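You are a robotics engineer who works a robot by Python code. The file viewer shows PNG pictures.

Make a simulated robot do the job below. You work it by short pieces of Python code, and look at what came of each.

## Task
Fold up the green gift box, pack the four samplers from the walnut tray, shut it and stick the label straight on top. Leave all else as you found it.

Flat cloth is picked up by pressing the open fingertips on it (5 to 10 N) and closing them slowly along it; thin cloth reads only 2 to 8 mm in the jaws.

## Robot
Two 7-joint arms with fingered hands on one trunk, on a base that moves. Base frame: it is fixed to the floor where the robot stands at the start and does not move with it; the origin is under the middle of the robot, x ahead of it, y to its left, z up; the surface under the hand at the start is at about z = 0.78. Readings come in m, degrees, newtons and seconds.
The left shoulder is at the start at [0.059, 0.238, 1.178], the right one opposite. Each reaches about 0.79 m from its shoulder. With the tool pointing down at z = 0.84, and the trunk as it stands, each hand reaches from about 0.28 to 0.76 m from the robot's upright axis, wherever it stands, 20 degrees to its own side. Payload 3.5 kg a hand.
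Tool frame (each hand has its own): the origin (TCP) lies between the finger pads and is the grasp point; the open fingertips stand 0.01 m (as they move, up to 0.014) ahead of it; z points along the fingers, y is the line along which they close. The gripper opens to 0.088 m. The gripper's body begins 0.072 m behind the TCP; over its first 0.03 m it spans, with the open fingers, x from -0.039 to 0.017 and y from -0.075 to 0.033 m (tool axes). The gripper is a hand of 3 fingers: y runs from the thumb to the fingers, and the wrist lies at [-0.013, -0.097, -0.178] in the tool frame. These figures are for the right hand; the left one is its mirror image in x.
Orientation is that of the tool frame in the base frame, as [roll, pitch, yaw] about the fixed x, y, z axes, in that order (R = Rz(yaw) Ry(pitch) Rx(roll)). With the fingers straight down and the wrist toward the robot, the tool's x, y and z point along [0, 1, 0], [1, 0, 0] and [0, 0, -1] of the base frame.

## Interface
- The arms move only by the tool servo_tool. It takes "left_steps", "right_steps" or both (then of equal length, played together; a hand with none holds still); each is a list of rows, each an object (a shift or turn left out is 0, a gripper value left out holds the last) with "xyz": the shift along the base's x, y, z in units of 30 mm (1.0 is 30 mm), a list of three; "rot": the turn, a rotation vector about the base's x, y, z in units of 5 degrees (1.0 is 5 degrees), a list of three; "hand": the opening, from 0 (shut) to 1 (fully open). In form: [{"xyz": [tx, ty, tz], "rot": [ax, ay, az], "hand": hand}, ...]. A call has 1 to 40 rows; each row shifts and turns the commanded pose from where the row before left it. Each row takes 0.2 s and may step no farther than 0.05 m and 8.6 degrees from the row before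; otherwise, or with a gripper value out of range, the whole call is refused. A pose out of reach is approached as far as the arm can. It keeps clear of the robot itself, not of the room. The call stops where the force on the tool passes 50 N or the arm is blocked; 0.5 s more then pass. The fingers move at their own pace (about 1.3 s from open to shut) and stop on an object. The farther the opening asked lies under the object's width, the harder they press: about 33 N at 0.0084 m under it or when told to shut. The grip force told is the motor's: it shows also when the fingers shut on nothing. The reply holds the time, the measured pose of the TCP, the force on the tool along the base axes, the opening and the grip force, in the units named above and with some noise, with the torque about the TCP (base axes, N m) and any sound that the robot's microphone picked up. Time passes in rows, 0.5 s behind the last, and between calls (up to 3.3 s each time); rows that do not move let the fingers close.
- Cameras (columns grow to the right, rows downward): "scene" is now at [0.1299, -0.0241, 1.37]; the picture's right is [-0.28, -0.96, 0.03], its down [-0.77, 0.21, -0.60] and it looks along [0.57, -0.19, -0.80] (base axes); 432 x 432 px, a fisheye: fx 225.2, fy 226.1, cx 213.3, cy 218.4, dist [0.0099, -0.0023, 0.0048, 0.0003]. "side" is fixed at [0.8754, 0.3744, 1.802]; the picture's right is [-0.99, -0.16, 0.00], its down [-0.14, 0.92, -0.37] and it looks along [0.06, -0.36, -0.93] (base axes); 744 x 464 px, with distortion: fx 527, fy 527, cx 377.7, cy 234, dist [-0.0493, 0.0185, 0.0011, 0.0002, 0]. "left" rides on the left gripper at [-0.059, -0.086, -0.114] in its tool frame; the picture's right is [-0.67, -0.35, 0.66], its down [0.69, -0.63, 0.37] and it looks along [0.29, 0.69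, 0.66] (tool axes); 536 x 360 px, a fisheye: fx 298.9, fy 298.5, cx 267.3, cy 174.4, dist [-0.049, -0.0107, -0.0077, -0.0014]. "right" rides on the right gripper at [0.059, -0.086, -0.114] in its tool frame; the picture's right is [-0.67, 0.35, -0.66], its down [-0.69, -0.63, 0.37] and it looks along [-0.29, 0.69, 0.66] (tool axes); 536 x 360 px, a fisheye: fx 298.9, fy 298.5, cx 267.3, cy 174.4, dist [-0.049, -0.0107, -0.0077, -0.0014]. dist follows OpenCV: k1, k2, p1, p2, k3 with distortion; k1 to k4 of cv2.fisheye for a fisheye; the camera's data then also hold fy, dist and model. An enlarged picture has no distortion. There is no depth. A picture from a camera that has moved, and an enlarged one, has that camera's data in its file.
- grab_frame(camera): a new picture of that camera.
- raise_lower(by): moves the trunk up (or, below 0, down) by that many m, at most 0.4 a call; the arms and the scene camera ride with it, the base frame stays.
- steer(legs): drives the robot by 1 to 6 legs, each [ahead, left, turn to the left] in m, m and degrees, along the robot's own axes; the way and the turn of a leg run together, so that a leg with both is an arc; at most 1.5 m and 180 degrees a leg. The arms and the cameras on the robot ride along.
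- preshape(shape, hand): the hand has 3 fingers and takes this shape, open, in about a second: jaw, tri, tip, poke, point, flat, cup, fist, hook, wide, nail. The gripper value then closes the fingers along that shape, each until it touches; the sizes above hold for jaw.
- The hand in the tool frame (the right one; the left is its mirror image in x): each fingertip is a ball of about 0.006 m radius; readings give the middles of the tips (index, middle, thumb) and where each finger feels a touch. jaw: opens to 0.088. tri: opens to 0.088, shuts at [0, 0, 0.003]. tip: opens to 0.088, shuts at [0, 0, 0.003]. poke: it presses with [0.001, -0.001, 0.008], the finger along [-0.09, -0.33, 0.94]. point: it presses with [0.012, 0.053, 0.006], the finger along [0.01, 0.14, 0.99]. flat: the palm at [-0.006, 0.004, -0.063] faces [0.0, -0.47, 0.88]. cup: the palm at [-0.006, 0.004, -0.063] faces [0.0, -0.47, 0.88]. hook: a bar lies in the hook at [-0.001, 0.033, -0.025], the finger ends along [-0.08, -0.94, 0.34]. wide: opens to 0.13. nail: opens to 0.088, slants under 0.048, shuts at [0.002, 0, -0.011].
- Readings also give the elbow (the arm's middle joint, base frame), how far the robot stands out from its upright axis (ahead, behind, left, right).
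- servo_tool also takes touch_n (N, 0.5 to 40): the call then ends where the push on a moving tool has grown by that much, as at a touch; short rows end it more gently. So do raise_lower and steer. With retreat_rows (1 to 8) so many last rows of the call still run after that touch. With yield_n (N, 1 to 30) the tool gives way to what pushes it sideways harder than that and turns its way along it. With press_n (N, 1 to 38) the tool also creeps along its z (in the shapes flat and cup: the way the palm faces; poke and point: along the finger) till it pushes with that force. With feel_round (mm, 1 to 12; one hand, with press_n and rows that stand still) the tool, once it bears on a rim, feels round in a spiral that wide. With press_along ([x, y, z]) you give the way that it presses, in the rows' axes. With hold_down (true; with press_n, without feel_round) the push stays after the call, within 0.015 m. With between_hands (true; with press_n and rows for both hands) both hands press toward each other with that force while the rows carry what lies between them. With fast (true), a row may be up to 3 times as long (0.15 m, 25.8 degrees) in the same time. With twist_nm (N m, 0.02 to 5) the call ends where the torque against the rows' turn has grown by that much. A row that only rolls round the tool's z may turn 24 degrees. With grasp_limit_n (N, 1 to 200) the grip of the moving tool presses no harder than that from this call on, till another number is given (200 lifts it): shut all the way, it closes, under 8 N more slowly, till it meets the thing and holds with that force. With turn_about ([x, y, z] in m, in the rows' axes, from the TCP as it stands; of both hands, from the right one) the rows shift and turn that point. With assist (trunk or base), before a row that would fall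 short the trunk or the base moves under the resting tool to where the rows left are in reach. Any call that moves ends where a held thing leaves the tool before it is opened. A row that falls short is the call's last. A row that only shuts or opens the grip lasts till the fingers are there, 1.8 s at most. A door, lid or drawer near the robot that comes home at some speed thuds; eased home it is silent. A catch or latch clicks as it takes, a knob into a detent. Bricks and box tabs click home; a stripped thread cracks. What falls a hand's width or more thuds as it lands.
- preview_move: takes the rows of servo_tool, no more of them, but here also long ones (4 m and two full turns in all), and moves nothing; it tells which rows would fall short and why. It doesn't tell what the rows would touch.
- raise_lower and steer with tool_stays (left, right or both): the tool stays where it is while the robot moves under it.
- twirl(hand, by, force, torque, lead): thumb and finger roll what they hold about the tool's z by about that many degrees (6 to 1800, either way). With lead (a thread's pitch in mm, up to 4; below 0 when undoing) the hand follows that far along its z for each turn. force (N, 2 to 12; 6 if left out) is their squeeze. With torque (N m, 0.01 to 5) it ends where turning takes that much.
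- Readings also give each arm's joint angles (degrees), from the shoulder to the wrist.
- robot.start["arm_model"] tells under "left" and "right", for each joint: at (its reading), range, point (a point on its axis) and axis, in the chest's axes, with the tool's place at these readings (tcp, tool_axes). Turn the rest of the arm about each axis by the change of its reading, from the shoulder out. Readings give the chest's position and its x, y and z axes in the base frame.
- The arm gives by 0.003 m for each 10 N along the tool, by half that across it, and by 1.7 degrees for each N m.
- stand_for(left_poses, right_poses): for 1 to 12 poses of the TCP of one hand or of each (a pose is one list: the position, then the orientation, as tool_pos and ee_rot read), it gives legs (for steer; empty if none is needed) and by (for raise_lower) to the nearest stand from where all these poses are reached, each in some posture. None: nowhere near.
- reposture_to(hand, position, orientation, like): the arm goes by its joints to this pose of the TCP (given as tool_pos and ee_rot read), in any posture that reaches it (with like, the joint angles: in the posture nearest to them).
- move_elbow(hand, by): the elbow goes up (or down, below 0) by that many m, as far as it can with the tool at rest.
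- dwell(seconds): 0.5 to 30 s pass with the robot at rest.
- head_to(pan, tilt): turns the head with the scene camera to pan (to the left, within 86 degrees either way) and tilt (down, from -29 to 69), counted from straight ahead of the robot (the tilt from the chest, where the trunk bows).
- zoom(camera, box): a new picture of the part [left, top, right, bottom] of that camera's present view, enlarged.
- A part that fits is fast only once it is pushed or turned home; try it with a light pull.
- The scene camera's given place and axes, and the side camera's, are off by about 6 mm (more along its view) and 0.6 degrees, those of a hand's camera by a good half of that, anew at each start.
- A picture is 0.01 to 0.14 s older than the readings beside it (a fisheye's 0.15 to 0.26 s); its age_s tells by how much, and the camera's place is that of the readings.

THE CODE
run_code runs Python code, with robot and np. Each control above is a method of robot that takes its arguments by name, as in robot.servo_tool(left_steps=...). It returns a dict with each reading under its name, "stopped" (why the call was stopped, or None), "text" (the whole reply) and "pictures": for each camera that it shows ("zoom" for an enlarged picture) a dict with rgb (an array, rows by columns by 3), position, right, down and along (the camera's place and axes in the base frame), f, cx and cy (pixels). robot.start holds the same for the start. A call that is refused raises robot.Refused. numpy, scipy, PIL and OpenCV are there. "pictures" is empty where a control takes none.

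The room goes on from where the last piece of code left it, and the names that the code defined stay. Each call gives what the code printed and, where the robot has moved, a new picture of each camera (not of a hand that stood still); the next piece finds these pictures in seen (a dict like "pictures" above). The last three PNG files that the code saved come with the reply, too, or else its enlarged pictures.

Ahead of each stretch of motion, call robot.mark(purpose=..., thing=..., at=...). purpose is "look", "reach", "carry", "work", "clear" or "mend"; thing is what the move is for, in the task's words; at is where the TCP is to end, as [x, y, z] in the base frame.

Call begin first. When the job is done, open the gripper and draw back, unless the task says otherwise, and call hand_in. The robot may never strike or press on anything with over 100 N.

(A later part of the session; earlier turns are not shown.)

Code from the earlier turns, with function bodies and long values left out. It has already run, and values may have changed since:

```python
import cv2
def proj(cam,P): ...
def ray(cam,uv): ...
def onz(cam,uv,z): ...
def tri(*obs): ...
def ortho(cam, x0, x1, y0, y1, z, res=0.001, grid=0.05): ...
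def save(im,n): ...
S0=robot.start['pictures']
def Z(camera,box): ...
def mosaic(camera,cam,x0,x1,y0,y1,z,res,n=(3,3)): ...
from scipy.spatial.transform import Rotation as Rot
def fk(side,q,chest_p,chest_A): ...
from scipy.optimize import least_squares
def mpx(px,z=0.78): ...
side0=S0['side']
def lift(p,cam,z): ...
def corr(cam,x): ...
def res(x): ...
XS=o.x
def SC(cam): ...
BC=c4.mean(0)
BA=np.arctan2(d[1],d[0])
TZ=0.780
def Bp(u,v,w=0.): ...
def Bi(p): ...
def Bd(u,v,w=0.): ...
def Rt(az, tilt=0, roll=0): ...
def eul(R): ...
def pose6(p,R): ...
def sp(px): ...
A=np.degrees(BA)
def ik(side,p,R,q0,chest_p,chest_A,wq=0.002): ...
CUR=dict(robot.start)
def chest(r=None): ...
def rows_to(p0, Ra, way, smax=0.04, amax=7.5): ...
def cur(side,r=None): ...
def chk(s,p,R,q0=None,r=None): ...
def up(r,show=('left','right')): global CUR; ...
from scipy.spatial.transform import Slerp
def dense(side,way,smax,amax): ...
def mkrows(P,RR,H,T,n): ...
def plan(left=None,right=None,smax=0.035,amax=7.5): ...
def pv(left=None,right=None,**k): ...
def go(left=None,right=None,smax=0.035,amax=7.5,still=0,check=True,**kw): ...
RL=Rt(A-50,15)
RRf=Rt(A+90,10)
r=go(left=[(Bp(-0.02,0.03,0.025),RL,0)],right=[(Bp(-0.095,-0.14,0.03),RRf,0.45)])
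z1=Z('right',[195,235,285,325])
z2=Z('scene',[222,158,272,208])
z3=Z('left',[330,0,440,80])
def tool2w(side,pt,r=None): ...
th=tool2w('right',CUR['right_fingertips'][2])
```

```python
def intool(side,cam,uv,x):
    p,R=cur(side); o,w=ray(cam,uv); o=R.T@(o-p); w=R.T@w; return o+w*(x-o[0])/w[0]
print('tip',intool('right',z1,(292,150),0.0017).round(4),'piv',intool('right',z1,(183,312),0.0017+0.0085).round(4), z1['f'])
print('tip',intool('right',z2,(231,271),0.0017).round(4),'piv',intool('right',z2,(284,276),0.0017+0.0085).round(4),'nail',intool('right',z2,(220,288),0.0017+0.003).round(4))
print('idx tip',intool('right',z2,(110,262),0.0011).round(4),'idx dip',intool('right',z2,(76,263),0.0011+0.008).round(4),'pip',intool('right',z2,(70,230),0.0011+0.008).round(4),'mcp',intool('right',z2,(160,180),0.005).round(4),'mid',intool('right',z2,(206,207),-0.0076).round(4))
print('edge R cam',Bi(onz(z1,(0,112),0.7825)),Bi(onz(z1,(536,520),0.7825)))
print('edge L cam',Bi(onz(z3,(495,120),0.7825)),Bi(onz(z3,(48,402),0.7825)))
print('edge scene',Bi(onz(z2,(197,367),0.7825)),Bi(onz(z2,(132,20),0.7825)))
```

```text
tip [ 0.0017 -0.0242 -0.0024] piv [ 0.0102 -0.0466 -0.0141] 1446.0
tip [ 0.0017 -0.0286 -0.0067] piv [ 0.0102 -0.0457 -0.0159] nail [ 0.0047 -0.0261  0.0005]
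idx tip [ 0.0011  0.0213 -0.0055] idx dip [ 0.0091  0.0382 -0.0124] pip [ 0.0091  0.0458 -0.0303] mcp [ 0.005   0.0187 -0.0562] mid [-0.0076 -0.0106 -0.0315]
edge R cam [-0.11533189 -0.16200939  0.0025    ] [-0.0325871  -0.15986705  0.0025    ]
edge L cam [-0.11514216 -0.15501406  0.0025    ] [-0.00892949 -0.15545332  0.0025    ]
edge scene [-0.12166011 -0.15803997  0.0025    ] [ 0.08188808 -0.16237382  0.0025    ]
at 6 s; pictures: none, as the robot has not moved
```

```python
CAL=[(k,dict(v),dict(robot.start)) for k,v in S0.items()]
def keep():
    for k in ('left','right','scene','side'):
        CAL.append((k,robot.grab_frame(camera=k)['pictures'][k],dict(CUR)))
keep()
robot.mark(purpose='work',thing='green gift box (hold the base down)',at=Bp(-0.02,0.03,0.011).tolist())
r=go(left=[(Bp(-0.02,0.03,0.016),RL,None)],still=3,press_n=8,press_along=[0,0,-1],hold_down=True)
print(r['text'].split('left_shape')[0][-300:])
robot.mark(purpose='reach',thing='green gift box (front wall edge)',at=Bp(-0.095,-0.146,0.0).tolist())
r=go(right=[(Bp(-0.096,-0.146,0.008),RRf,None)],still=3,press_n=3,press_along=[0,0,-1])
print(r['text'])
z1=Z('right',[170,215,300,345]); z2=Z('scene',[222,165,272,215])
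```

```text
t 7.0 stopped: None
   left_mean force : [0.53, -0.39, 5.24]
   left_still pressing with : 8
   right_mean force : [-0.17, -0.07, -0.12]
   left joints allow a turn about the tool's z of : [20.0, -90.0]
   left [0.6422, -0.0854, 0.7918] box [-0.0203  0.0291  0.0118] rot [164.6, -0.1, 29.0] F [-0.5, 0.0, 8.4] open 0.0001 grip 33.5 q [66.5, 5.8, -29.9, 46.8, 76.3, -53.7, -23.6]
time_s: 7.0
left_tool_pos: [0.6422, -0.0854, 0.7918]
left_ee_rot: [164.6, -0.1, 29.0]
left_force: [-0.5, 0.0, 8.4]
left_mean force: [0.53, -0.39, 5.24]
left_still pressing with: 8
left_wrist_torque: [0.01, -0.05, 0.02]
left_opening: 0.0001
left_grip_force: 33.5

t 8.1 stopped: None
   left_mean force : [-0.48, 0.18, 7.64]
   left_still pressing with : 8
   right_mean force : [0.14, 0.2, -0.11]
   right joints allow a turn about the tool's z of : [90.0, -190.0]
   right [0.5342, -0.2415, 0.7834] box [-0.0969 -0.1446  0.0034] rot [170.2, 0.0, 169.3] F [0.3, -0.3, -0.1] open 0.0396 grip 0.1 q [40.4, 14.6, 22.7, 79.1, 103.4, -135.5, -25.7]
time_s: 8.1
left_tool_pos: [0.6422, -0.0854, 0.7918]
left_ee_rot: [164.6, -0.1, 29.0]
left_force: [-0.5, -0.6, 7.4]
left_mean force: [-0.48, 0.18, 7.64]
left_still pressing with: 8
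left_wrist_torque: [0.02, -0.05, 0.01]
left_opening: 0.0001
left_grip_force: 33.7
left_shape: jaw
left_fingertips: [[-0.0041, -0.0057, -0.0001], [0.0087, 0.0008, 0.0018], [0.0015, 0.0008, -0.0005]]
left_joint angles: [66.5, 5.8, -29.9, 46.8, 76.3, -53.7, -23.6]
left_elbow: [0.3392, 0.1932, 0.9581]
right_tool_pos: [0.5342, -0.2415, 0.7834]
right_ee_rot: [170.2, 0.0, 169.3]
right_force: [0.3, -0.3, -0.1]
right_mean force: [0.14, 0.2, -0.11]
right_wrist_torque: [-0.02, 0.03, -0.01]
right_opening: 0.0396
right_grip_force: 0.1
right_shape: nail
right_fingertips: [[0.0011, 0.0248, -0.0103], [-0.0076, -0.0029, -0.0387], [0.0017, -0.0256, -0.0124]]
right_joint angles: [40.4, 14.6, 22.7, 79.1, 103.4, -135.5, -25.7]
right_elbow: [0.2502, -0.3001, 0.8708]
right joints allow a turn about the tool's z of: [90.0, -190.0]
trunk travel left (down, up): [-0.192, 0.263]
robot x, y, heading: [-0.003, -0.0056, -0.0]
stands out: [0.672, 0.23, 0.305, 0.423]
chest position: [0.0279, -0.001, 1.1129]
chest axes: [[0.9828, 0.0001, -0.1844], [0.0, 1.0, 0.0008], [0.1844, -0.0008, 0.9828]]
head pan, tilt: [-16.5, 46.9]
at 8 s; pictures: scene, right, left, side, 100_zoom.png, 101_zoom.png
```

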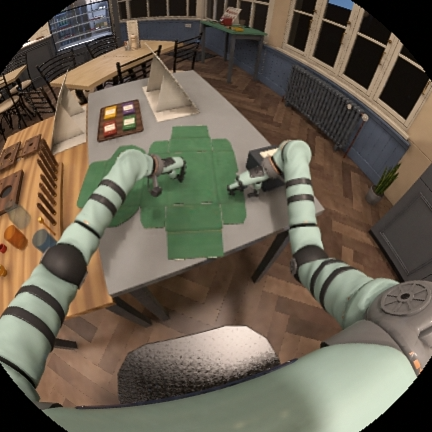

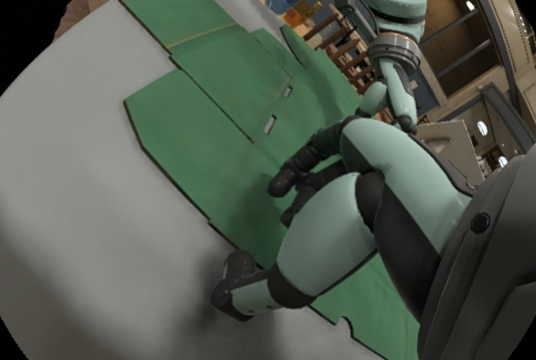

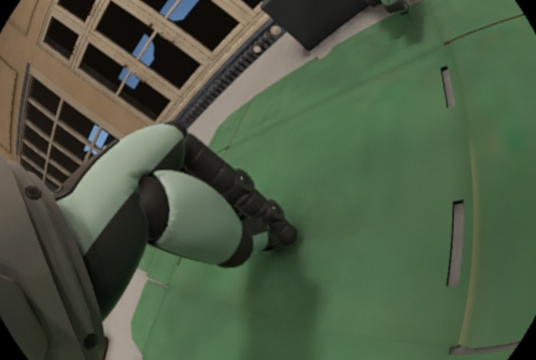

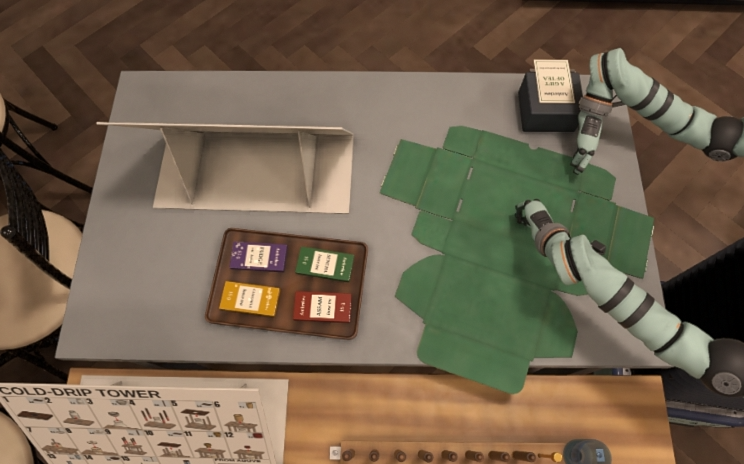

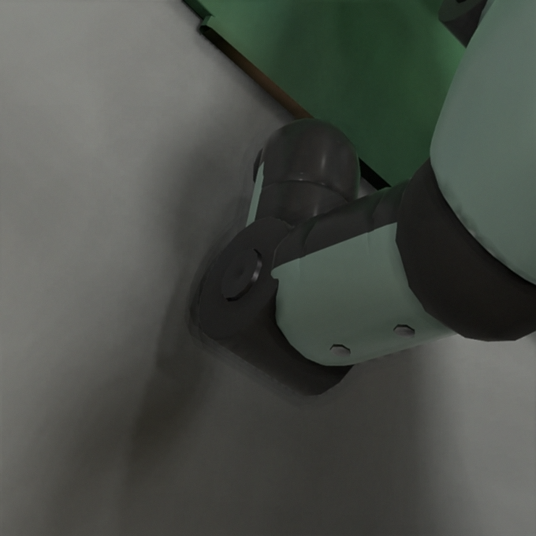

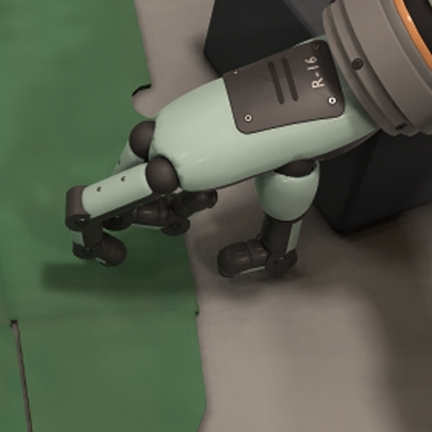

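```python
keep()
robot.mark(purpose='work',thing='green gift box (nail under the front wall)',at=Bp(-0.097,-0.128,0.001).tolist())
step=(Bd(0,0.004,0)/0.03).tolist()
r=up(robot.servo_tool(right_steps=[{}]*3+[{'xyz':step}]*4+[{}],press_n=2.5,press_along=[0,0,-1]))
print(r['right_fingertips'],[l for l in r['text'].split('\n') if 'touch' in l or 'sound' in l])
z1=Z('right',[170,215,300,345]); z2=Z('scene',[222,165,272,215]); z3=Z('left',[350,0,440,60])
```

```text
t 10.2 stopped: None
   left_still pressing with : 8
   right_touch : [None, None, [-0.0011, -0.0251, -0.0051]]
   right joints allow a turn about the tool's z of : [80.0, -190.0]
   left [0.6423, -0.0853, 0.7916] box [-0.0202  0.0292  0.0116] rot [164.6, -0.2, 29.2] F [1.4, 2.6, 8.5] open 0.0001 grip 33.4 q [66.5, 5.8, -29.9, 46.7, 76.2, -53.6, -23.6]
   right [0.5375, -0.2284, 0.7798] box [-0.0962 -0.1311 -0.0002] rot [170.3, 0.0, 169.3] F [-2.0, -5.0, 2.7] open 0.0399 grip 0.1 q [40.7, 12.9, 22.0, 78.9, 100.3, -133.5, -27.0]
[[0.0011, 0.0248, -0.0103], [-0.0076, -0.0029, -0.0387], [0.0014, -0.0284, -0.0111]] ['right_touch: [-, -, [-0.0011, -0.0251, -0.0051]]']
at 10 s; pictures: scene, right, side, 108_zoom.png, 109_zoom.png, 110_zoom.png
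```

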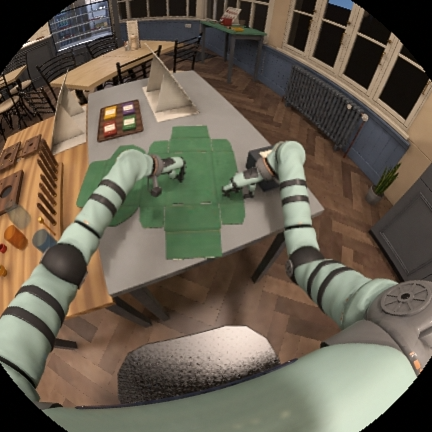

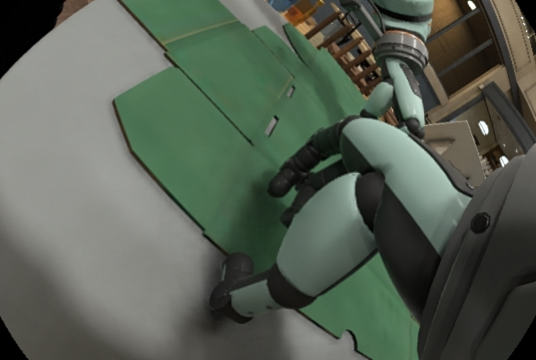

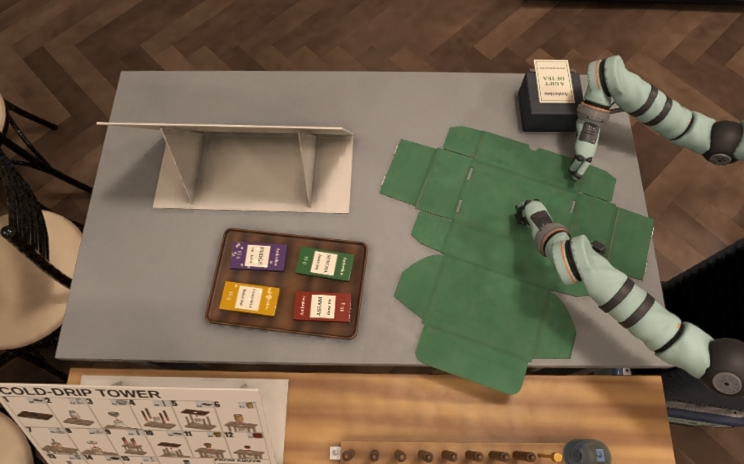

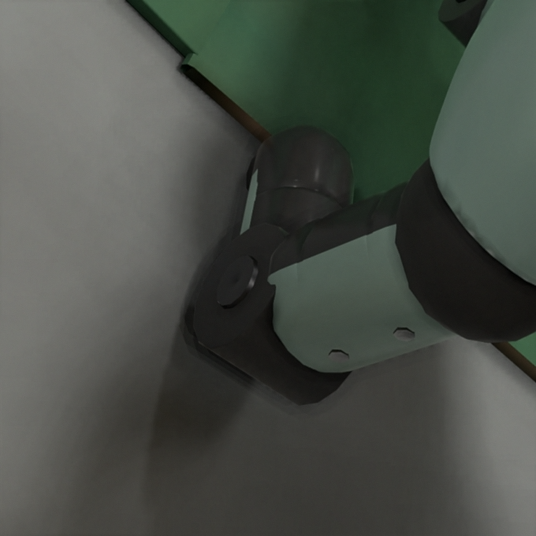

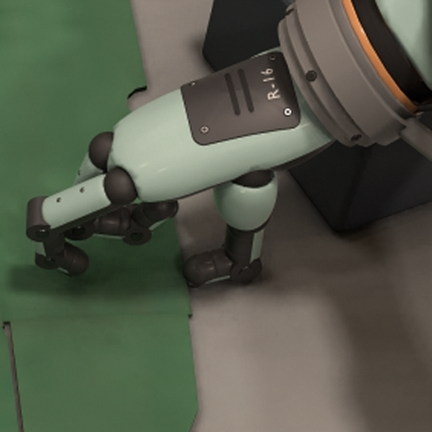

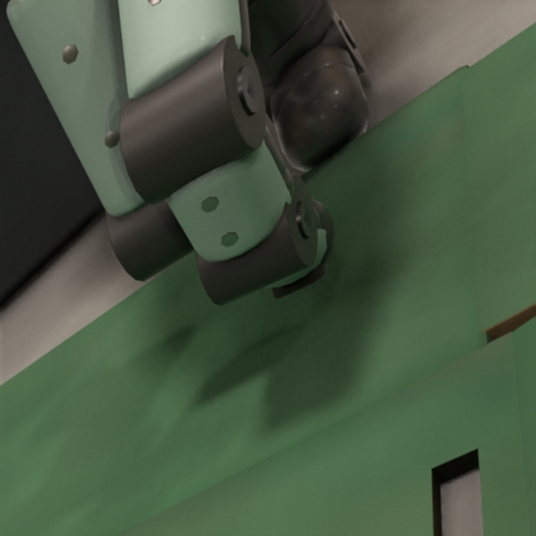

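```python
robot.mark(purpose='work',thing='green gift box (raise the front wall)',at=Bp(-0.096,-0.129,0.012).tolist())
rows=[{'xyz':(Bd(0,dv,0.004)/0.03).tolist()} for dv in (0.0004,0.0006,0.001)]
r=up(robot.servo_tool(right_steps=rows))
print(r['right_fingertips'],[l for l in r['text'].split('\n') if 'touch' in l or 'sound' in l])
z1=Z('right',[170,215,300,345]); z2=Z('scene',[222,165,272,215]); z3=Z('left',[350,0,440,60])
```

```text
t 11.1 stopped: None
   left_still pressing with : 8
   right joints allow a turn about the tool's z of : [90.0, -200.0]
   left [0.6422, -0.085, 0.7915] box [-0.0204  0.0295  0.0115] rot [164.6, -0.2, 29.2] F [-0.1, 1.6, 8.9] open 0.0001 grip 33.0 q [66.5, 5.8, -29.9, 46.8, 76.2, -53.7, -23.5]
   right [0.538, -0.2245, 0.7908] box [-0.0964 -0.1272  0.0108] rot [170.3, 0.0, 169.3] F [-0.1, -0.3, -0.9] open 0.0397 grip 0.0 q [41.0, 13.5, 20.7, 80.4, 102.1, -134.1, -24.2]
[[0.0011, 0.0248, -0.0103], [-0.0076, -0.0029, -0.0387], [0.0001, -0.0249, -0.0119]] []
at 11 s; pictures: scene, right, side, 113_zoom.png, 114_zoom.png, 115_zoom.png
```

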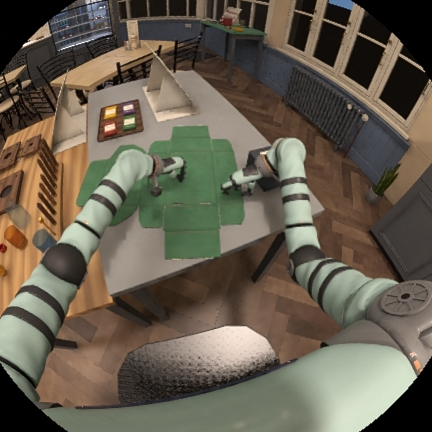

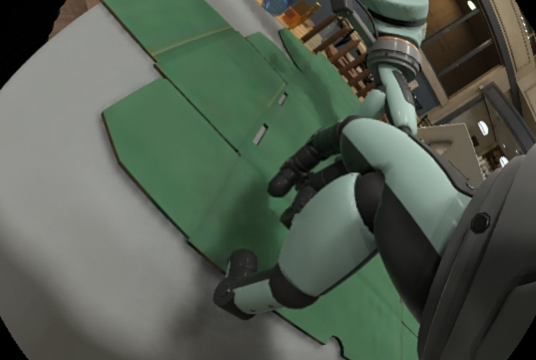

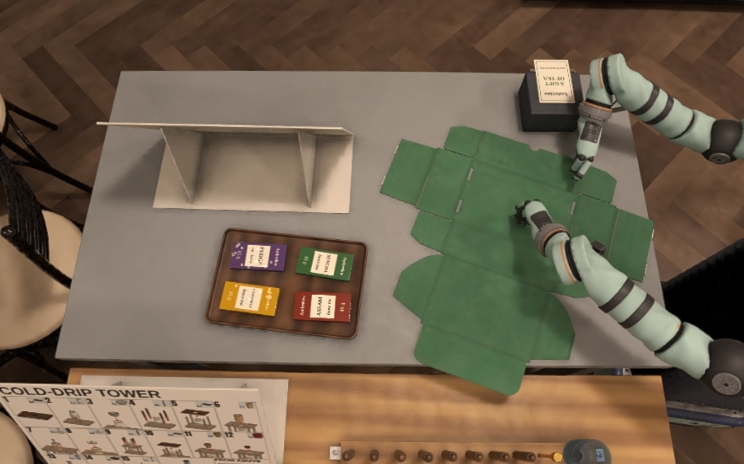

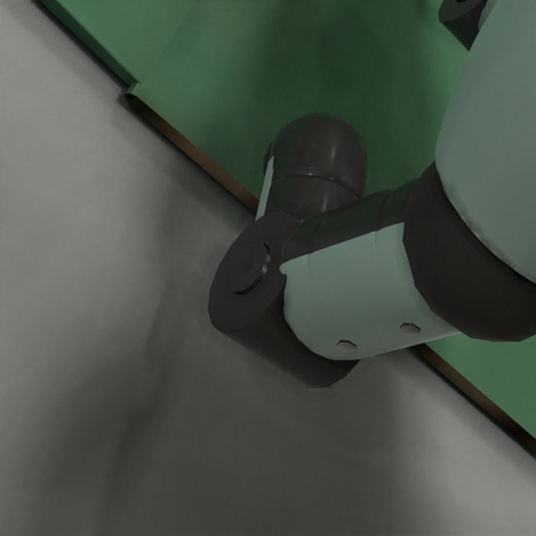

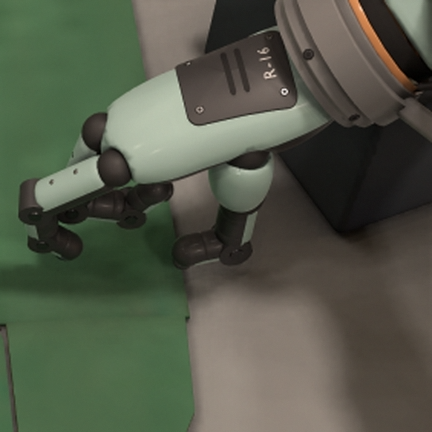

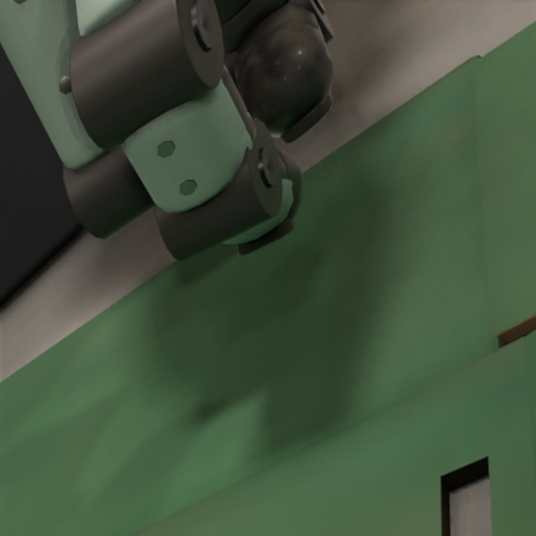

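```python
def big(z,box,k=3):
    im=z['rgb'][box[1]:box[3],box[0]:box[2]].astype(np.float32)/255
    im=np.clip(im*2.2,0,1)**0.8
    return cv2.resize((im*255).astype(np.uint8),None,fx=k,fy=k,interpolation=cv2.INTER_CUBIC)
zR=Z('right',[205,150,315,320]); zL=Z('left',[360,0,430,50]); zC=Z('scene',[218,172,262,204]); zLL=Z('left',[240,200,320,280])
save(big(zL,(130,0,430,300)),'a.png'); save(big(zC,(0,130,400,340),2),'b.png'); save(big(zR,(100,0,450,536),2),'c.png')
print(zL['f'],zC['f'],zR['f'])
```

```text
1328.4 1611.6 847.1
at 11 s; pictures: a.png, b.png, c.png
```

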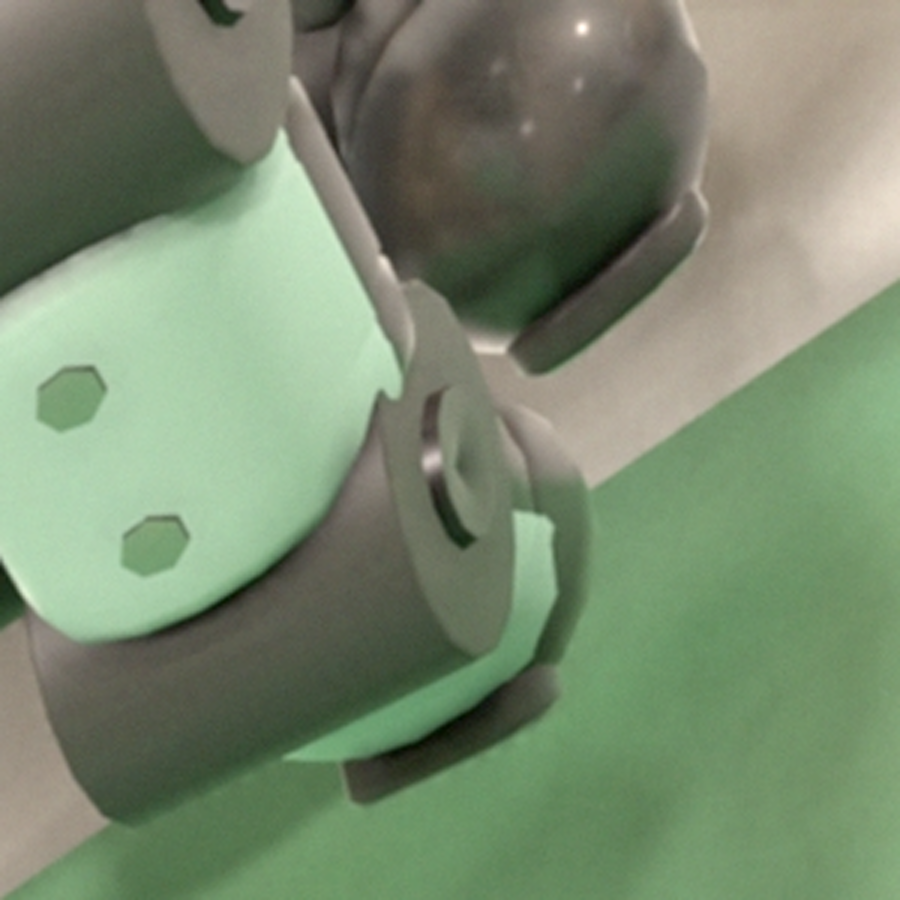

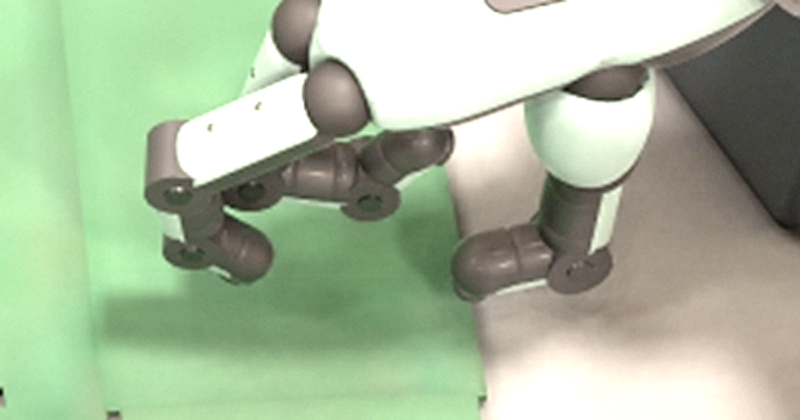

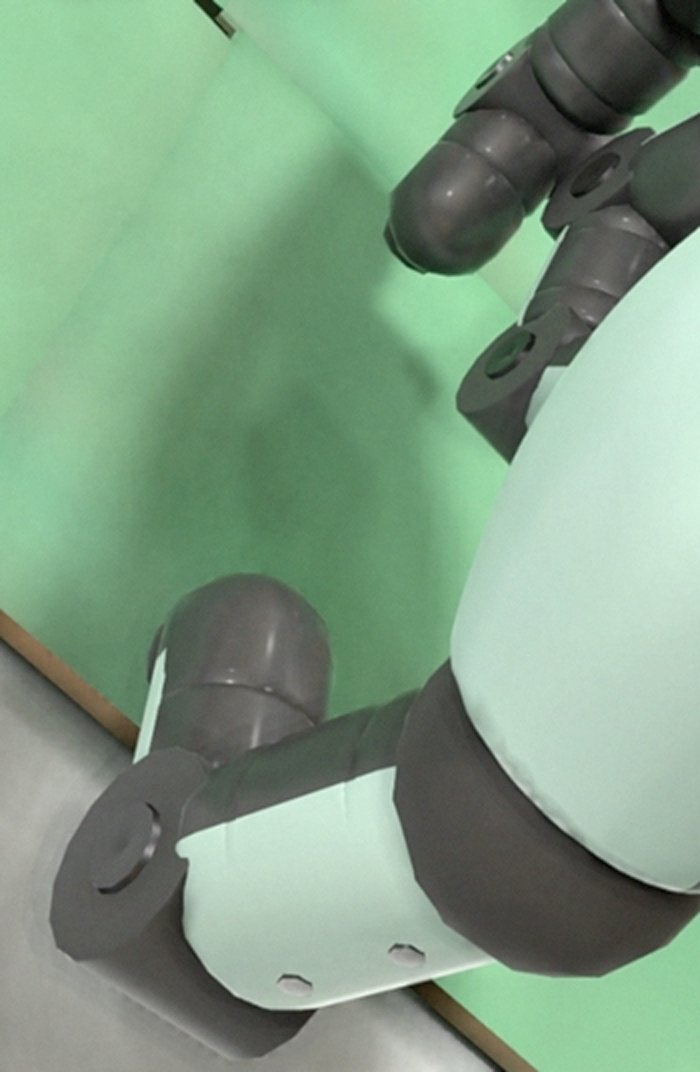

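```python
sc=robot.grab_frame(camera='scene')['pictures']['scene']; sd=robot.grab_frame(camera='side')['pictures']['side']
s0=S0['scene']
im=np.hstack([cv2.resize(s0['rgb'][310:420,100:300],None,fx=3,fy=3),cv2.resize(sc['rgb'][310:420,100:300],None,fx=3,fy=3)]); save(im,'a.png')
for a,b in [((243,331),(243,325)),((152,349),(150,343))]: print(tri((s0,a),(sc,b)))
save(ortho(SC(sd),0.2,1.0,-0.5,0.3,0.7825),'b.png')
zz=Z('right',[0,0,120,120])
```

```text
(array([ 0.19634347, -0.15789025,  0.66278761]), [0.004527043908607929, 0.004527043908607851])
(array([0.20887087, 0.10657894, 0.69377698]), [0.006764858582442066, 0.006764858582442065])
at 11 s; pictures: a.png, b.png
```

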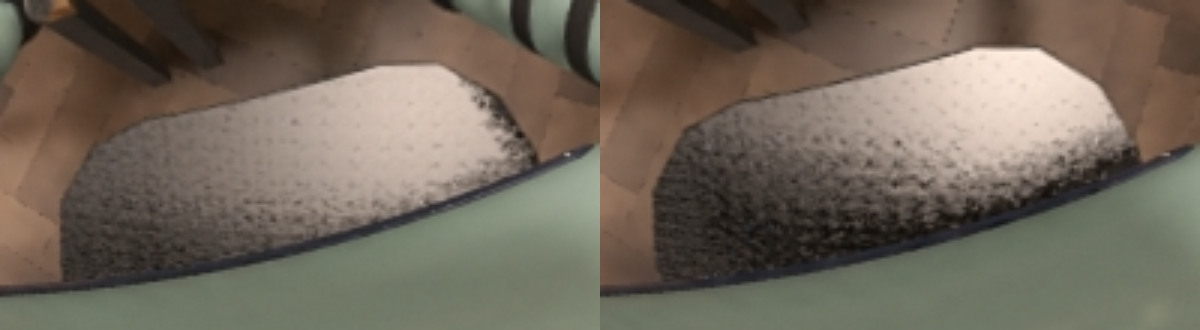

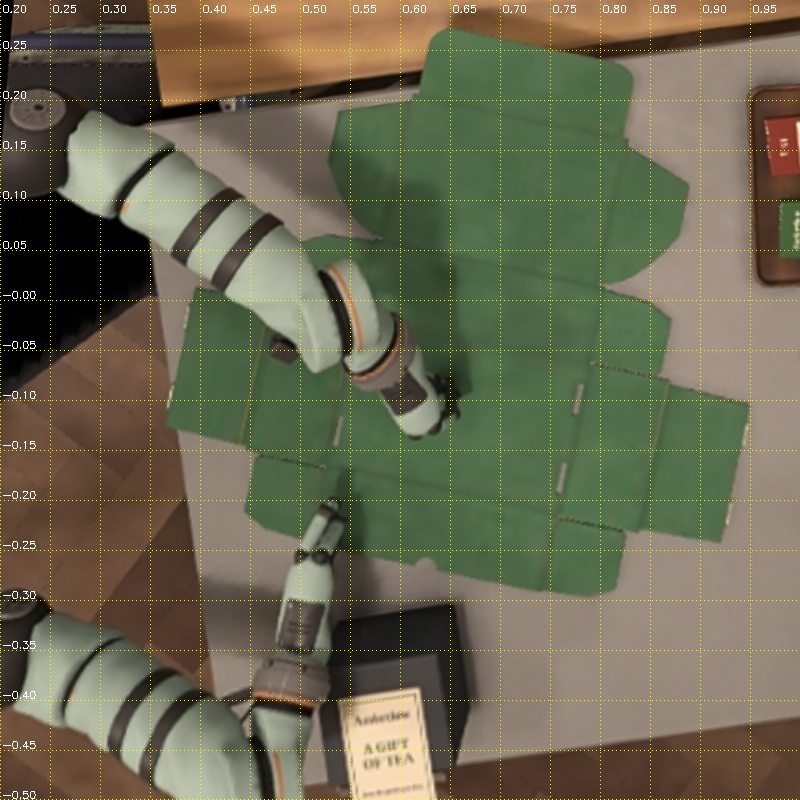

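```python
from scipy.ndimage import map_coordinates, gaussian_filter
def cc(cam,x):
    M=np.stack([np.array(cam['right']),np.array(cam['down']),np.array(cam['along'])],1)
    U,_,Vt=np.linalg.svd(M); M=U@Vt
    M2=M@Rot.from_rotvec(x[:3]).as_matrix(); c=dict(cam)
    c['position']=np.array(cam['position'])+M@x[3:6]; c['right'],c['down'],c['along']=M2[:,0],M2[:,1],M2[:,2]; return c
def greenness(rgb):
    f=rgb.astype(np.float32); return gaussian_filter((f[...,1]-0.5*(f[...,0]+f[...,2]))/(f.mean(2)+12),0.5)
# edges: (id, p0, p1, outward normal) on the +u half; mirrored
E=[]
def addE(i,a,b,n,mirror_v=False):
    for su in (1,-1):
        for sv in ((1,-1) if mirror_v else (1,)):
            s=np.array([su,sv]); nn=np.array(n,float)*s; E.append((i,np.array(a)*s,np.array(b)*s,nn/np.linalg.norm(nn)))
addE(0,(0.018,-0.1547),(0.112,-0.1547),(0,-1))
addE(1,(0.1895,0.09),(0.1895,0.133),(1,0),True)
addE(2,(0.2832,0.0),(0.2832,0.02),(1,0),True); addE(2,(0.2832,0.060),(0.2832,0.067),(1,0),True)
addE(3,(0.21,0.0735),(0.278,0.0708),(0.04,1),True)
addE(4,(0.1795,0.226),(0.1795,0.268),(1,0))
addE(5,(0.118,0.2962),(0.174,0.2752),(0.35,0.936))
addE(6,(0.0,0.377),(0.078,0.377),(0,1))
addE(7,(0.105,0.312),(0.105,0.35),(1,0))
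def samples(E,step=0.006):
    I=[];P=[];N=[]
    for i,a,b,n in E:
        k=max(2,int(np.linalg.norm(b-a)/step))
        for t in np.linspace(0,1,k): I.append(i);P.append(a+(b-a)*t);N.append(n)
    return np.array(I),np.array(P),np.array(N)
EI,EP,EN=samples(E)
def toW(P,pose,z):
    c,s=np.cos(pose[2]),np.sin(pose[2]); return np.stack([pose[0]+P[:,0]*c-P[:,1]*s,pose[1]+P[:,0]*s+P[:,1]*c,np.full(len(P),z)],1)
def detect(cam,P,N,pose,z,rng,G=None):
    G=greenness(cam['rgb']) if G is None else G; H,W=G.shape; out=[]
    ts=np.linspace(-rng,rng,81)
    for j in range(len(P)):
        uv=proj(cam,toW(P[j]+ts[:,None]*N[j],pose,z))
        if uv.min()<2 or uv[:,0].max()>W-3 or uv[:,1].max()>H-3: continue
        g=map_coordinates(G,[uv[:,1],uv[:,0]],order=1)
        gi,go_=g[:8].mean(),g[-8:].mean()
        if gi<0.25 or go_>0.06 : continue
        m=(gi+max(go_,-0.03))/2; k=np.where((g[:-1]>=m)&(g[1:]<m))[0]
        if len(k)!=1: continue
        k=k[0]; f=(g[k]-m)/(g[k]-g[k+1]); out.append((j,uv[k]*(1-f)+uv[k+1]*f))
    return out
names=['left','right','scene','side']
def unpack(x): return {n:x[6*i:6*i+6] for i,n in enumerate(names)},x[24:27],x[27],x[28],x[29:37]
x=np.r_[np.zeros(24),BC[0],BC[1],BA,0.782,1.0,np.zeros(8)]; x[18]=-0.012*0
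Ms=np.stack([side0['right'],side0['down'],side0['along']],1); x[18:21]=Ms.T@XS[:3]; x[21:24]=Ms.T@XS[3:]
x00=x.copy()
for rng in (0.014,0.008,0.006):
    X,pose,z,s,off=unpack(x); Pm=EP*s+EN*off[EI][:,None]
    OBS=[]
    for n,cam,st in CAL:
        d=detect(cc(cam,X[n]),Pm,EN,pose,z,rng*(1.5 if n in('scene','side') and rng<0.01 else 1))
        if d: OBS.append((n,cam,np.array([j for j,_ in d]),np.array([u for _,u in d])))
    def resid(x,split=False):
        X,pose,z,s,off=unpack(x); Pm=EP*s+EN*off[EI][:,None]; R=[]
        for n,cam,J,U in OBS:
            c=cc(cam,X[n]); a=proj(c,toW(Pm[J],pose,z)); T=np.stack([-EN[J,1],EN[J,0]],1); b=proj(c,toW(Pm[J]+T*0.002,pose,z))
            t=(b-a)/np.linalg.norm(b-a,axis=1)[:,None]; R.append((t[:,0]*(U-a)[:,1]-t[:,1]*(U-a)[:,0])/0.6)
        if split: return R
        pri=[np.r_[X[n][:3]/(0.006 if n in('left','right') else 0.01),X[n][3:]/(0.0035 if n in('left','right') else 0.007)] for n in names]
        return np.concatenate(R+pri+[[(z-0.782)/0.001,(s-1)/0.02],off/0.0007])
    o=least_squares(resid,x,loss='soft_l1',x_scale=np.r_[np.full(27,0.005),0.001,0.01,np.full(8,0.001)]); x=o.x
X,pose,z,s,off=unpack(x)
print([(n,len(J),round(float(np.median(np.abs(r)))*0.6,2)) for (n,_,J,_),r in zip(OBS,resid(x,True))])
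for n in names: print(n,np.degrees(X[n][:3]).round(2),(X[n][3:]*1000).round(1))
print(pose[:2],np.degrees(pose[2]),z,s,(off*1000).round(1))
```

```text
[('scene', 150, 0.07), ('right', 97, 0.13), ('left', 111, 0.13), ('side', 170, 0.1), ('left', 45, 0.18), ('right', 51, 0.29), ('scene', 140, 0.06), ('side', 174, 0.09), ('left', 26, 0.55), ('right', 44, 0.33), ('scene', 149, 0.06), ('side', 174, 0.09)]
left [0.31 0.13 0.25] [ 2.1 -0.7  0.1]
right [-0.67  0.11 -0.15] [ 4.2 -0.9 -0.1]
scene [0.03 0.23 0.24] [ -2.    1.  -12.2]
side [-0.49  0.15  0.52] [-4.2  0.5  2.9]
[ 0.65695925 -0.12295526] -11.206491769018623 0.7806751088459942 1.0011075835187904 [ 0.3 -0.3  0.1 -0.3 -0.7 -0.3  1.  -0.5]
at 11 s; pictures: none, as the robot has not moved
```

```python
thw=tool2w('right',CUR['right_fingertips'][2]); ixw=tool2w('right',CUR['right_fingertips'][0])
FT=[('right',zR,thw,(223.5,327.5)),('right',zR,ixw,(326,105)),('left',zL,thw,(306.7,50)),('scene',zC,thw,(240,261)),('scene',zC,ixw,(122.5,256))]
for n,c,p,uv in FT: print(n,proj(c,p).round(0),proj(cc(c,X[n]),p).round(0),uv)
def resid2(x):
    X=unpack(x)[0]; e=[]
    for n,c,p,uv in FT:
        d=np.linalg.norm(p-c['position']); e.append((proj(cc(c,X[n]),p)[0]-uv)/c['f']*d/0.0004)
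    return np.r_[resid(x),np.concatenate(e)]
o=least_squares(resid2,x,loss='soft_l1',x_scale=np.r_[np.full(27,0.005),0.001,0.01,np.full(8,0.001)]); x=o.x
X,pose,z,s,off=unpack(x); XC=X; BOFF=off; ZTOP=z
for n in names: print(n,np.degrees(X[n][:3]).round(2),(X[n][3:]*1000).round(1))
print(pose[:2],np.degrees(pose[2]),z,s,(off*1000).round(1), o.fun[-10:].round(1))
def G(n): return cc(robot.grab_frame(camera=n)['pictures'][n],XC[n])
def ZZ(n,box): return cc(Z(n,box),XC[n])
def fitpose(pose0,ids,cams=('side','scene'),rngs=(0.015,0.007),extra=None):
    m=np.isin(EI,ids) if extra is None else np.isin(EI,ids)&extra(EP); Pm=(EP+EN*BOFF[EI][:,None])[m]; N=EN[m]; C=[G(n) for n in cams]; pose=np.array(pose0,float)
    for rng in rngs:
        O=[(c,detect(c,Pm,N,pose,ZTOP,rng)) for c in C]
        def f(ps):
            R=[]
            for c,d in O:
                if not d: continue
                J=np.array([j for j,_ in d]);U=np.array([u for _,u in d])
                W=np.array([onz(c,u,ZTOP) for u in U])[:,:2]-toW(Pm[J],ps,ZTOP)[:,:2]
                cs,sn=np.cos(ps[2]),np.sin(ps[2]); Nw=N[J]@np.array([[cs,sn],[-sn,cs]]); R.append((W*Nw).sum(1)/0.001)
            return np.concatenate(R)
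        o=least_squares(f,pose,loss='soft_l1',x_scale=0.01); pose=o.x
    print('pose',pose[:2].round(4),round(np.degrees(pose[2]),2),'n',len(o.fun),'med mm',np.median(np.abs(o.fun)).round(2)); return pose
def setpose(p):
    global BC,BA,A
    BC=np.array([p[0],p[1],0]); BA=p[2]; A=np.degrees(BA)
setpose(fitpose(pose,range(8)))
for uv in [(120,71),(622,75),(675,366),(55,360)]: print(onz(cc(side0,XC['side']),uv,0.779).round(3))
```

```text
right [[255. 338.]] [[225. 332.]] (223.5, 327.5)
right [[345. 115.]] [[321. 110.]] (326, 105)
left [[321.  21.]] [[294.  36.]] (306.7, 50)
scene [[238. 252.]] [[231. 253.]] (240, 261)
scene [[119. 248.]] [[115. 250.]] (122.5, 256)
left [0.3  0.16 0.15] [ 0.3 -1.  -0.5]
right [-0.52  0.14 -0.13] [ 5.1 -0.4 -0.5]
scene [0.03 0.25 0.1 ] [ -2.2  -0.7 -14.4]
side [-0.43  0.13  0.42] [-4.9  1.6  0. ]
[ 0.65774318 -0.12293309] -11.111342042244315 0.7820329245185105 1.002637980145916 [ 0.4 -0.2  0.1 -0.2 -0.8 -0.3  1.  -0.5] [-1.9  1.3 -5.   2.3 -0.7 -3.5 -9.4 -3.2 -7.4 -1.6]
pose [ 0.6579 -0.1196] -12.11 n 297 med mm 0.44
[ 1.616 -0.34   0.779]
[ 0.422 -0.506  0.779]
[0.334 0.169 0.779]
[1.519 0.336 0.779]
at 11 s; pictures: none, as the robot has not moved
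```

```python
E0=np.array([0.422,-0.506]);E1=np.array([0.334,0.169]); En=np.array([E1[1]-E0[1],-(E1[0]-E0[0])]);En/=np.linalg.norm(En)
def inside(p): return float((np.array(p[:2])-E0)@En)
dx=(inside(Bp(-0.135,-0.145))+0.013)/En[0]; print(dx, Bp(-0.283,-0.07)-[dx,0,0])
pL,RLc=cur('left'); tgt=pL-[dx,0,0]
chk('left',tgt,RL)
Rf=Rt(62,30); chk('right',Bp(-0.135,-0.14,0)-[dx,0,0],Rf)
robot.mark(purpose='mend',thing='green gift box (draw it to the table edge)',at=tgt.tolist())
r=go(left=[(tgt,RL,None)],smax=0.016,still=1,press_n=7,press_along=[0,0,-1],hold_down=True)
setpose(fitpose([BC[0]-dx,BC[1],BA],range(8),rngs=(0.025,0.012,0.007)))
print(inside(Bp(-0.135,-0.145)),inside(Bp(-0.118,-0.155)))
```

```text
0.12222170676714532 [ 0.24433966 -0.12871014  0.78      ]
left [ 0.52  -0.085  0.792] [ 45.  10. -33.  87.  59. -68.   4.] err 0.0 0.0 elbow [0.27 0.24 0.87] wrist [0.46 0.04 0.94]
right [ 0.374 -0.228  0.78 ] [   7.   -3.   34.  117.  115. -127.  -25.] err 0.0 0.0 elbow [ 0.07 -0.24  0.8 ] wrist [ 0.3  -0.39  0.89]
t 13.1 stopped: None
   left_still pressing with : 7
   left joints allow a turn about the tool's z of : [100.0, -50.0]
   left [0.5202, -0.0845, 0.7913] box [-0.1421  0.0055  0.0113] rot [164.9, 0.1, 28.9] F [2.6, 0.0, 7.9] open 0.0001 grip 33.5 q [47.1, 12.7, -37.0, 88.5, 59.8, -65.0, 6.8]
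pose [ 0.4566 -0.0817] -10.74 n 1 med mm 0.0
-0.08427187978516387 -0.07123699573789105
at 13 s; pictures: scene, left, side
```

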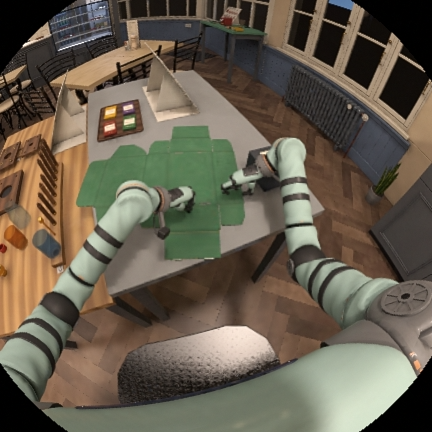

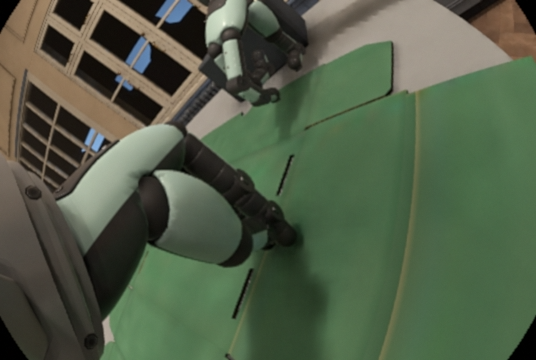

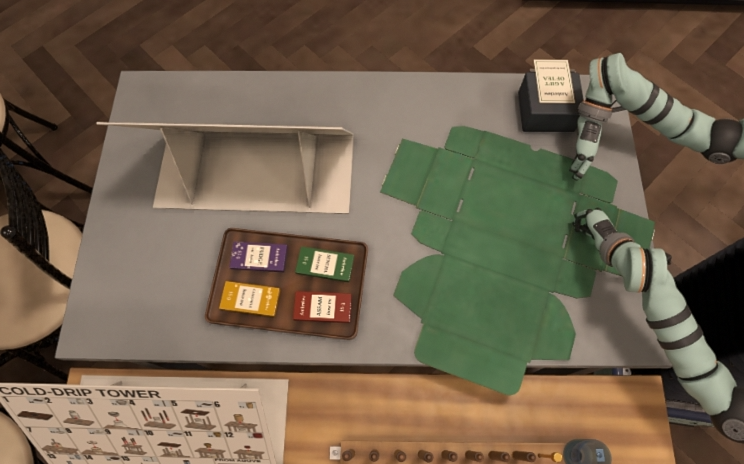

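```python
setpose(fitpose([0.6579,-0.1196,np.radians(-12.1)],range(8)))
PT={'left':np.array([-0.012,0.053,0.006]),'right':np.array([0.012,0.053,0.006])}
RL=Rt(A-40,12); cpt=Bp(0.0,0.025,0.002)
tgt=cpt-RL@PT['left']; chk('left',tgt,RL); chk('left',tgt-[dx,0,0],RL)
robot.mark(purpose='mend',thing='green gift box (finger pad on the base)',at=tgt.tolist())
p,R=cur('left')
r=go(left=[(p+[0.015,0,0.018],None,None),(tgt+[0,0,0.03],RL,None)])
r=up(robot.preshape(shape='point',hand='left'),['left']); print(r['left_fingertips'])
r=go(left=[(tgt+[0,0,0.003],RL,None)],still=6,press_n=7,press_along=[0,0,-1],hold_down=True); print(r['left_fingertips'])
```

```text
pose [ 0.6565 -0.1197] -12.23 n 299 med mm 0.52
left [ 0.639 -0.046  0.777] [ 61.  10. -32.  56.  66. -55.  -8.] err 0.0 0.0 elbow [0.33 0.22 0.94] wrist [0.57 0.07 0.93]
left [ 0.517 -0.046  0.777] [ 42.  14. -35.  94.  52. -69.  16.] err 0.0 0.0 elbow [0.25 0.27 0.87] wrist [0.45 0.07 0.93]
t 14.4 stopped: None
   left joints allow a turn about the tool's z of : [40.0, -90.0]
   left [0.638, -0.0472, 0.8042] box [-0.0334  0.0669  0.0242] rot [168.5, 0.2, 37.5] F [-0.4, -0.2, 0.5] open 0.0001 grip 32.7 q [62.0, 11.8, -31.5, 61.9, 66.0, -60.8, -0.9]
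t 16.0 stopped: None
   left [0.6378, -0.047, 0.804] box [-0.0337  0.0671  0.024 ] rot [168.6, 0.2, 37.5] F [0.3, -0.2, 0.7] open 0.0001 grip 0.1 q [61.9, 11.9, -31.6, 62.1, 65.7, -60.7, -0.8]
[[-0.0114, 0.0568, -0.0017], [0.008, -0.0065, -0.0437], [-0.0161, 0.028, -0.0226]]
t 17.9 stopped: None
   left_mean force : [-0.69, 1.37, 5.16]
   left_still pressing with : 7
   left_touch : [[-0.0117, 0.0531, 0.0014], None, None]
   right_mean force : [-0.09, -0.08, 0.07]
   left joints allow a turn about the tool's z of : [30.0, -90.0]
   left [0.6382, -0.0459, 0.7733] box [-0.0335  0.0682 -0.0067] rot [167.2, 0.3, 38.1] F [-0.3, 1.3, 6.7] open 0.0807 grip 0.0 q [60.2, 10.4, -31.7, 57.6, 65.1, -54.2, -6.9]
[[-0.0127, 0.054, -0.0005], [0.0078, -0.006, -0.0483], [-0.0158, 0.0262, -0.023]]
at 18 s; pictures: scene, left, side
```

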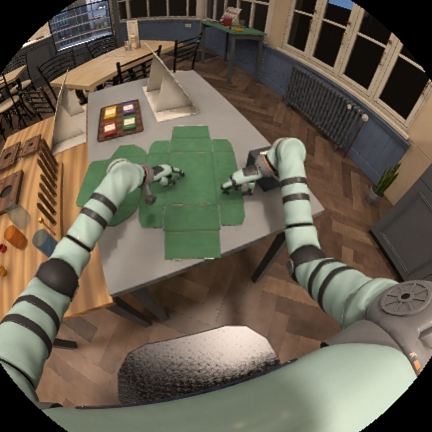

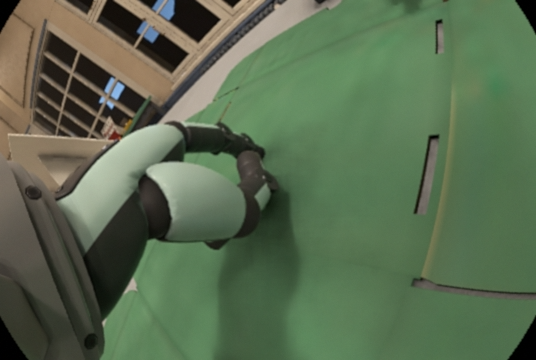

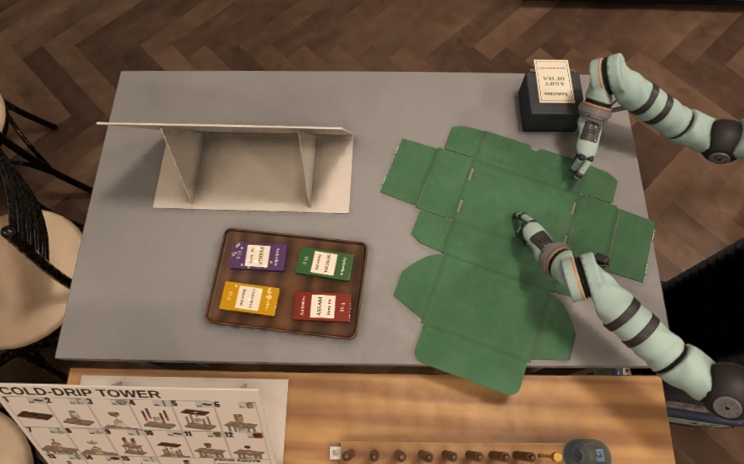

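```python
pL,_=cur('left'); x0=BC[0]
robot.mark(purpose='carry',thing='green gift box (draw it to the table edge)',at=(pL-[dx,0,0]).tolist())
r=go(left=[(pL-[0.03,0,0],RL,None)],smax=0.012,press_n=7,press_along=[0,0,-1],hold_down=True)
try: p=fitpose([BC[0]-0.02,BC[1],BA],range(8),rngs=(0.03,0.012,0.007))
except Exception as e: print(e); p=[x0,BC[1],BA]
moved=x0-p[0]; print('moved',moved)
if moved>0.015:
    setpose(p); d2=(inside(Bp(-0.135,-0.145))+0.013)/En[0]; pL,_=cur('left'); print(d2)
    r=go(left=[(pL-[d2,0,0],RL,None)],smax=0.016,still=1,press_n=7,press_along=[0,0,-1],hold_down=True)
    setpose(fitpose([BC[0]-d2,BC[1],BA],range(8),rngs=(0.025,0.012,0.007)))
    print(inside(Bp(-0.135,-0.145)),inside(Bp(-0.118,-0.155)))
```

```text
t 19.0 stopped: None
   left_still pressing with : 7
   left_touch : [[-0.0113, 0.0545, 0.002], None, None]
   left joints allow a turn about the tool's z of : [50.0, -70.0]
   left [0.6096, -0.0461, 0.7738] box [-0.0614  0.062  -0.0062] rot [167.8, 0.1, 37.9] F [2.7, -0.3, 7.9] open 0.0001 grip 0.0 q [55.2, 12.3, -33.1, 68.6, 60.8, -58.4, 1.4]
pose [ 0.6487 -0.1202] -12.57 n 291 med mm 0.48
moved 0.007836618660028827
at 19 s; pictures: scene, left, side
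```

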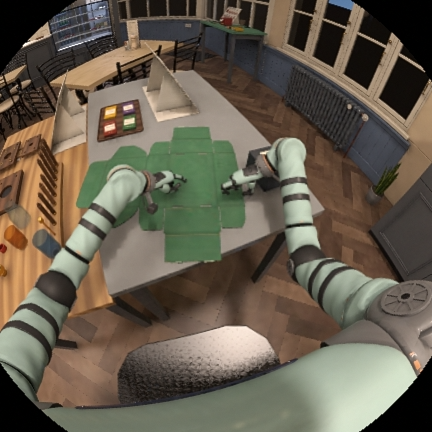

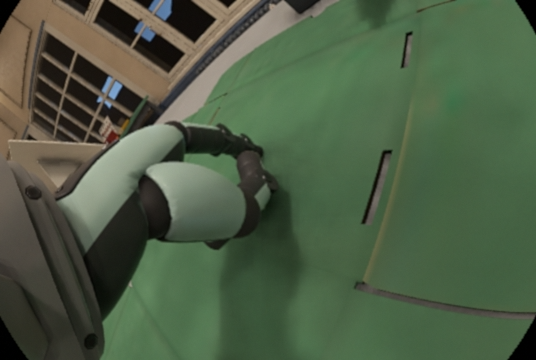

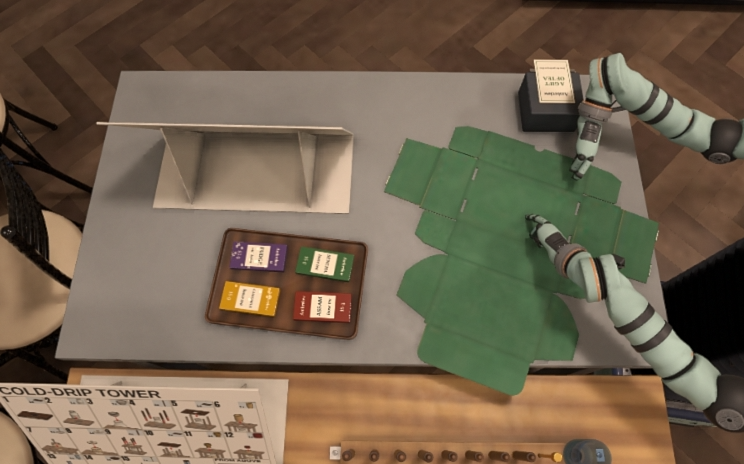

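```python
setpose(p); x0=BC[0]
pL,Rc=cur('left'); tip=tool2w('left',CUR['left_fingertips'][0]); ft=np.array(CUR['left_fingertips'][0])
RL=Rt(A-40,24); pT=tip-RL@ft
print(Bi(tip), 'camera height', (pT+RL@np.array([-0.059,-0.086,-0.114]))[2]-TZ, 'thumb', [(pT+RL@np.array(t))[2]-TZ for t in CUR['left_fingertips']])
```

```text
[-0.0203532   0.02074448  0.0066373 ] camera height 0.052294683462563274 thumb [np.float64(0.006637296178473195), np.float64(0.024813678341508383), np.float64(0.014797898170191282)]
at 19 s; pictures: none, as the robot has not moved
```

```python
g=G('right'); uv=proj(g,tip)[0]; print(uv)
z1=ZZ('right',[uv[0]-45,uv[1]-45,uv[0]+35,uv[1]+25]); g=G('left'); uv=proj(g,tip)[0]; z2=ZZ('left',[uv[0]-60,uv[1]-40,uv[0]+50,uv[1]+100])
g=G('side'); uv=proj(g,tip)[0]; z3=ZZ('side',[uv[0]-30,uv[1]-25,uv[0]+50,uv[1]+35])
```

```text
[334.92661397 169.91704345]
at 19 s; pictures: 145_zoom.png, 147_zoom.png, 149_zoom.png
```

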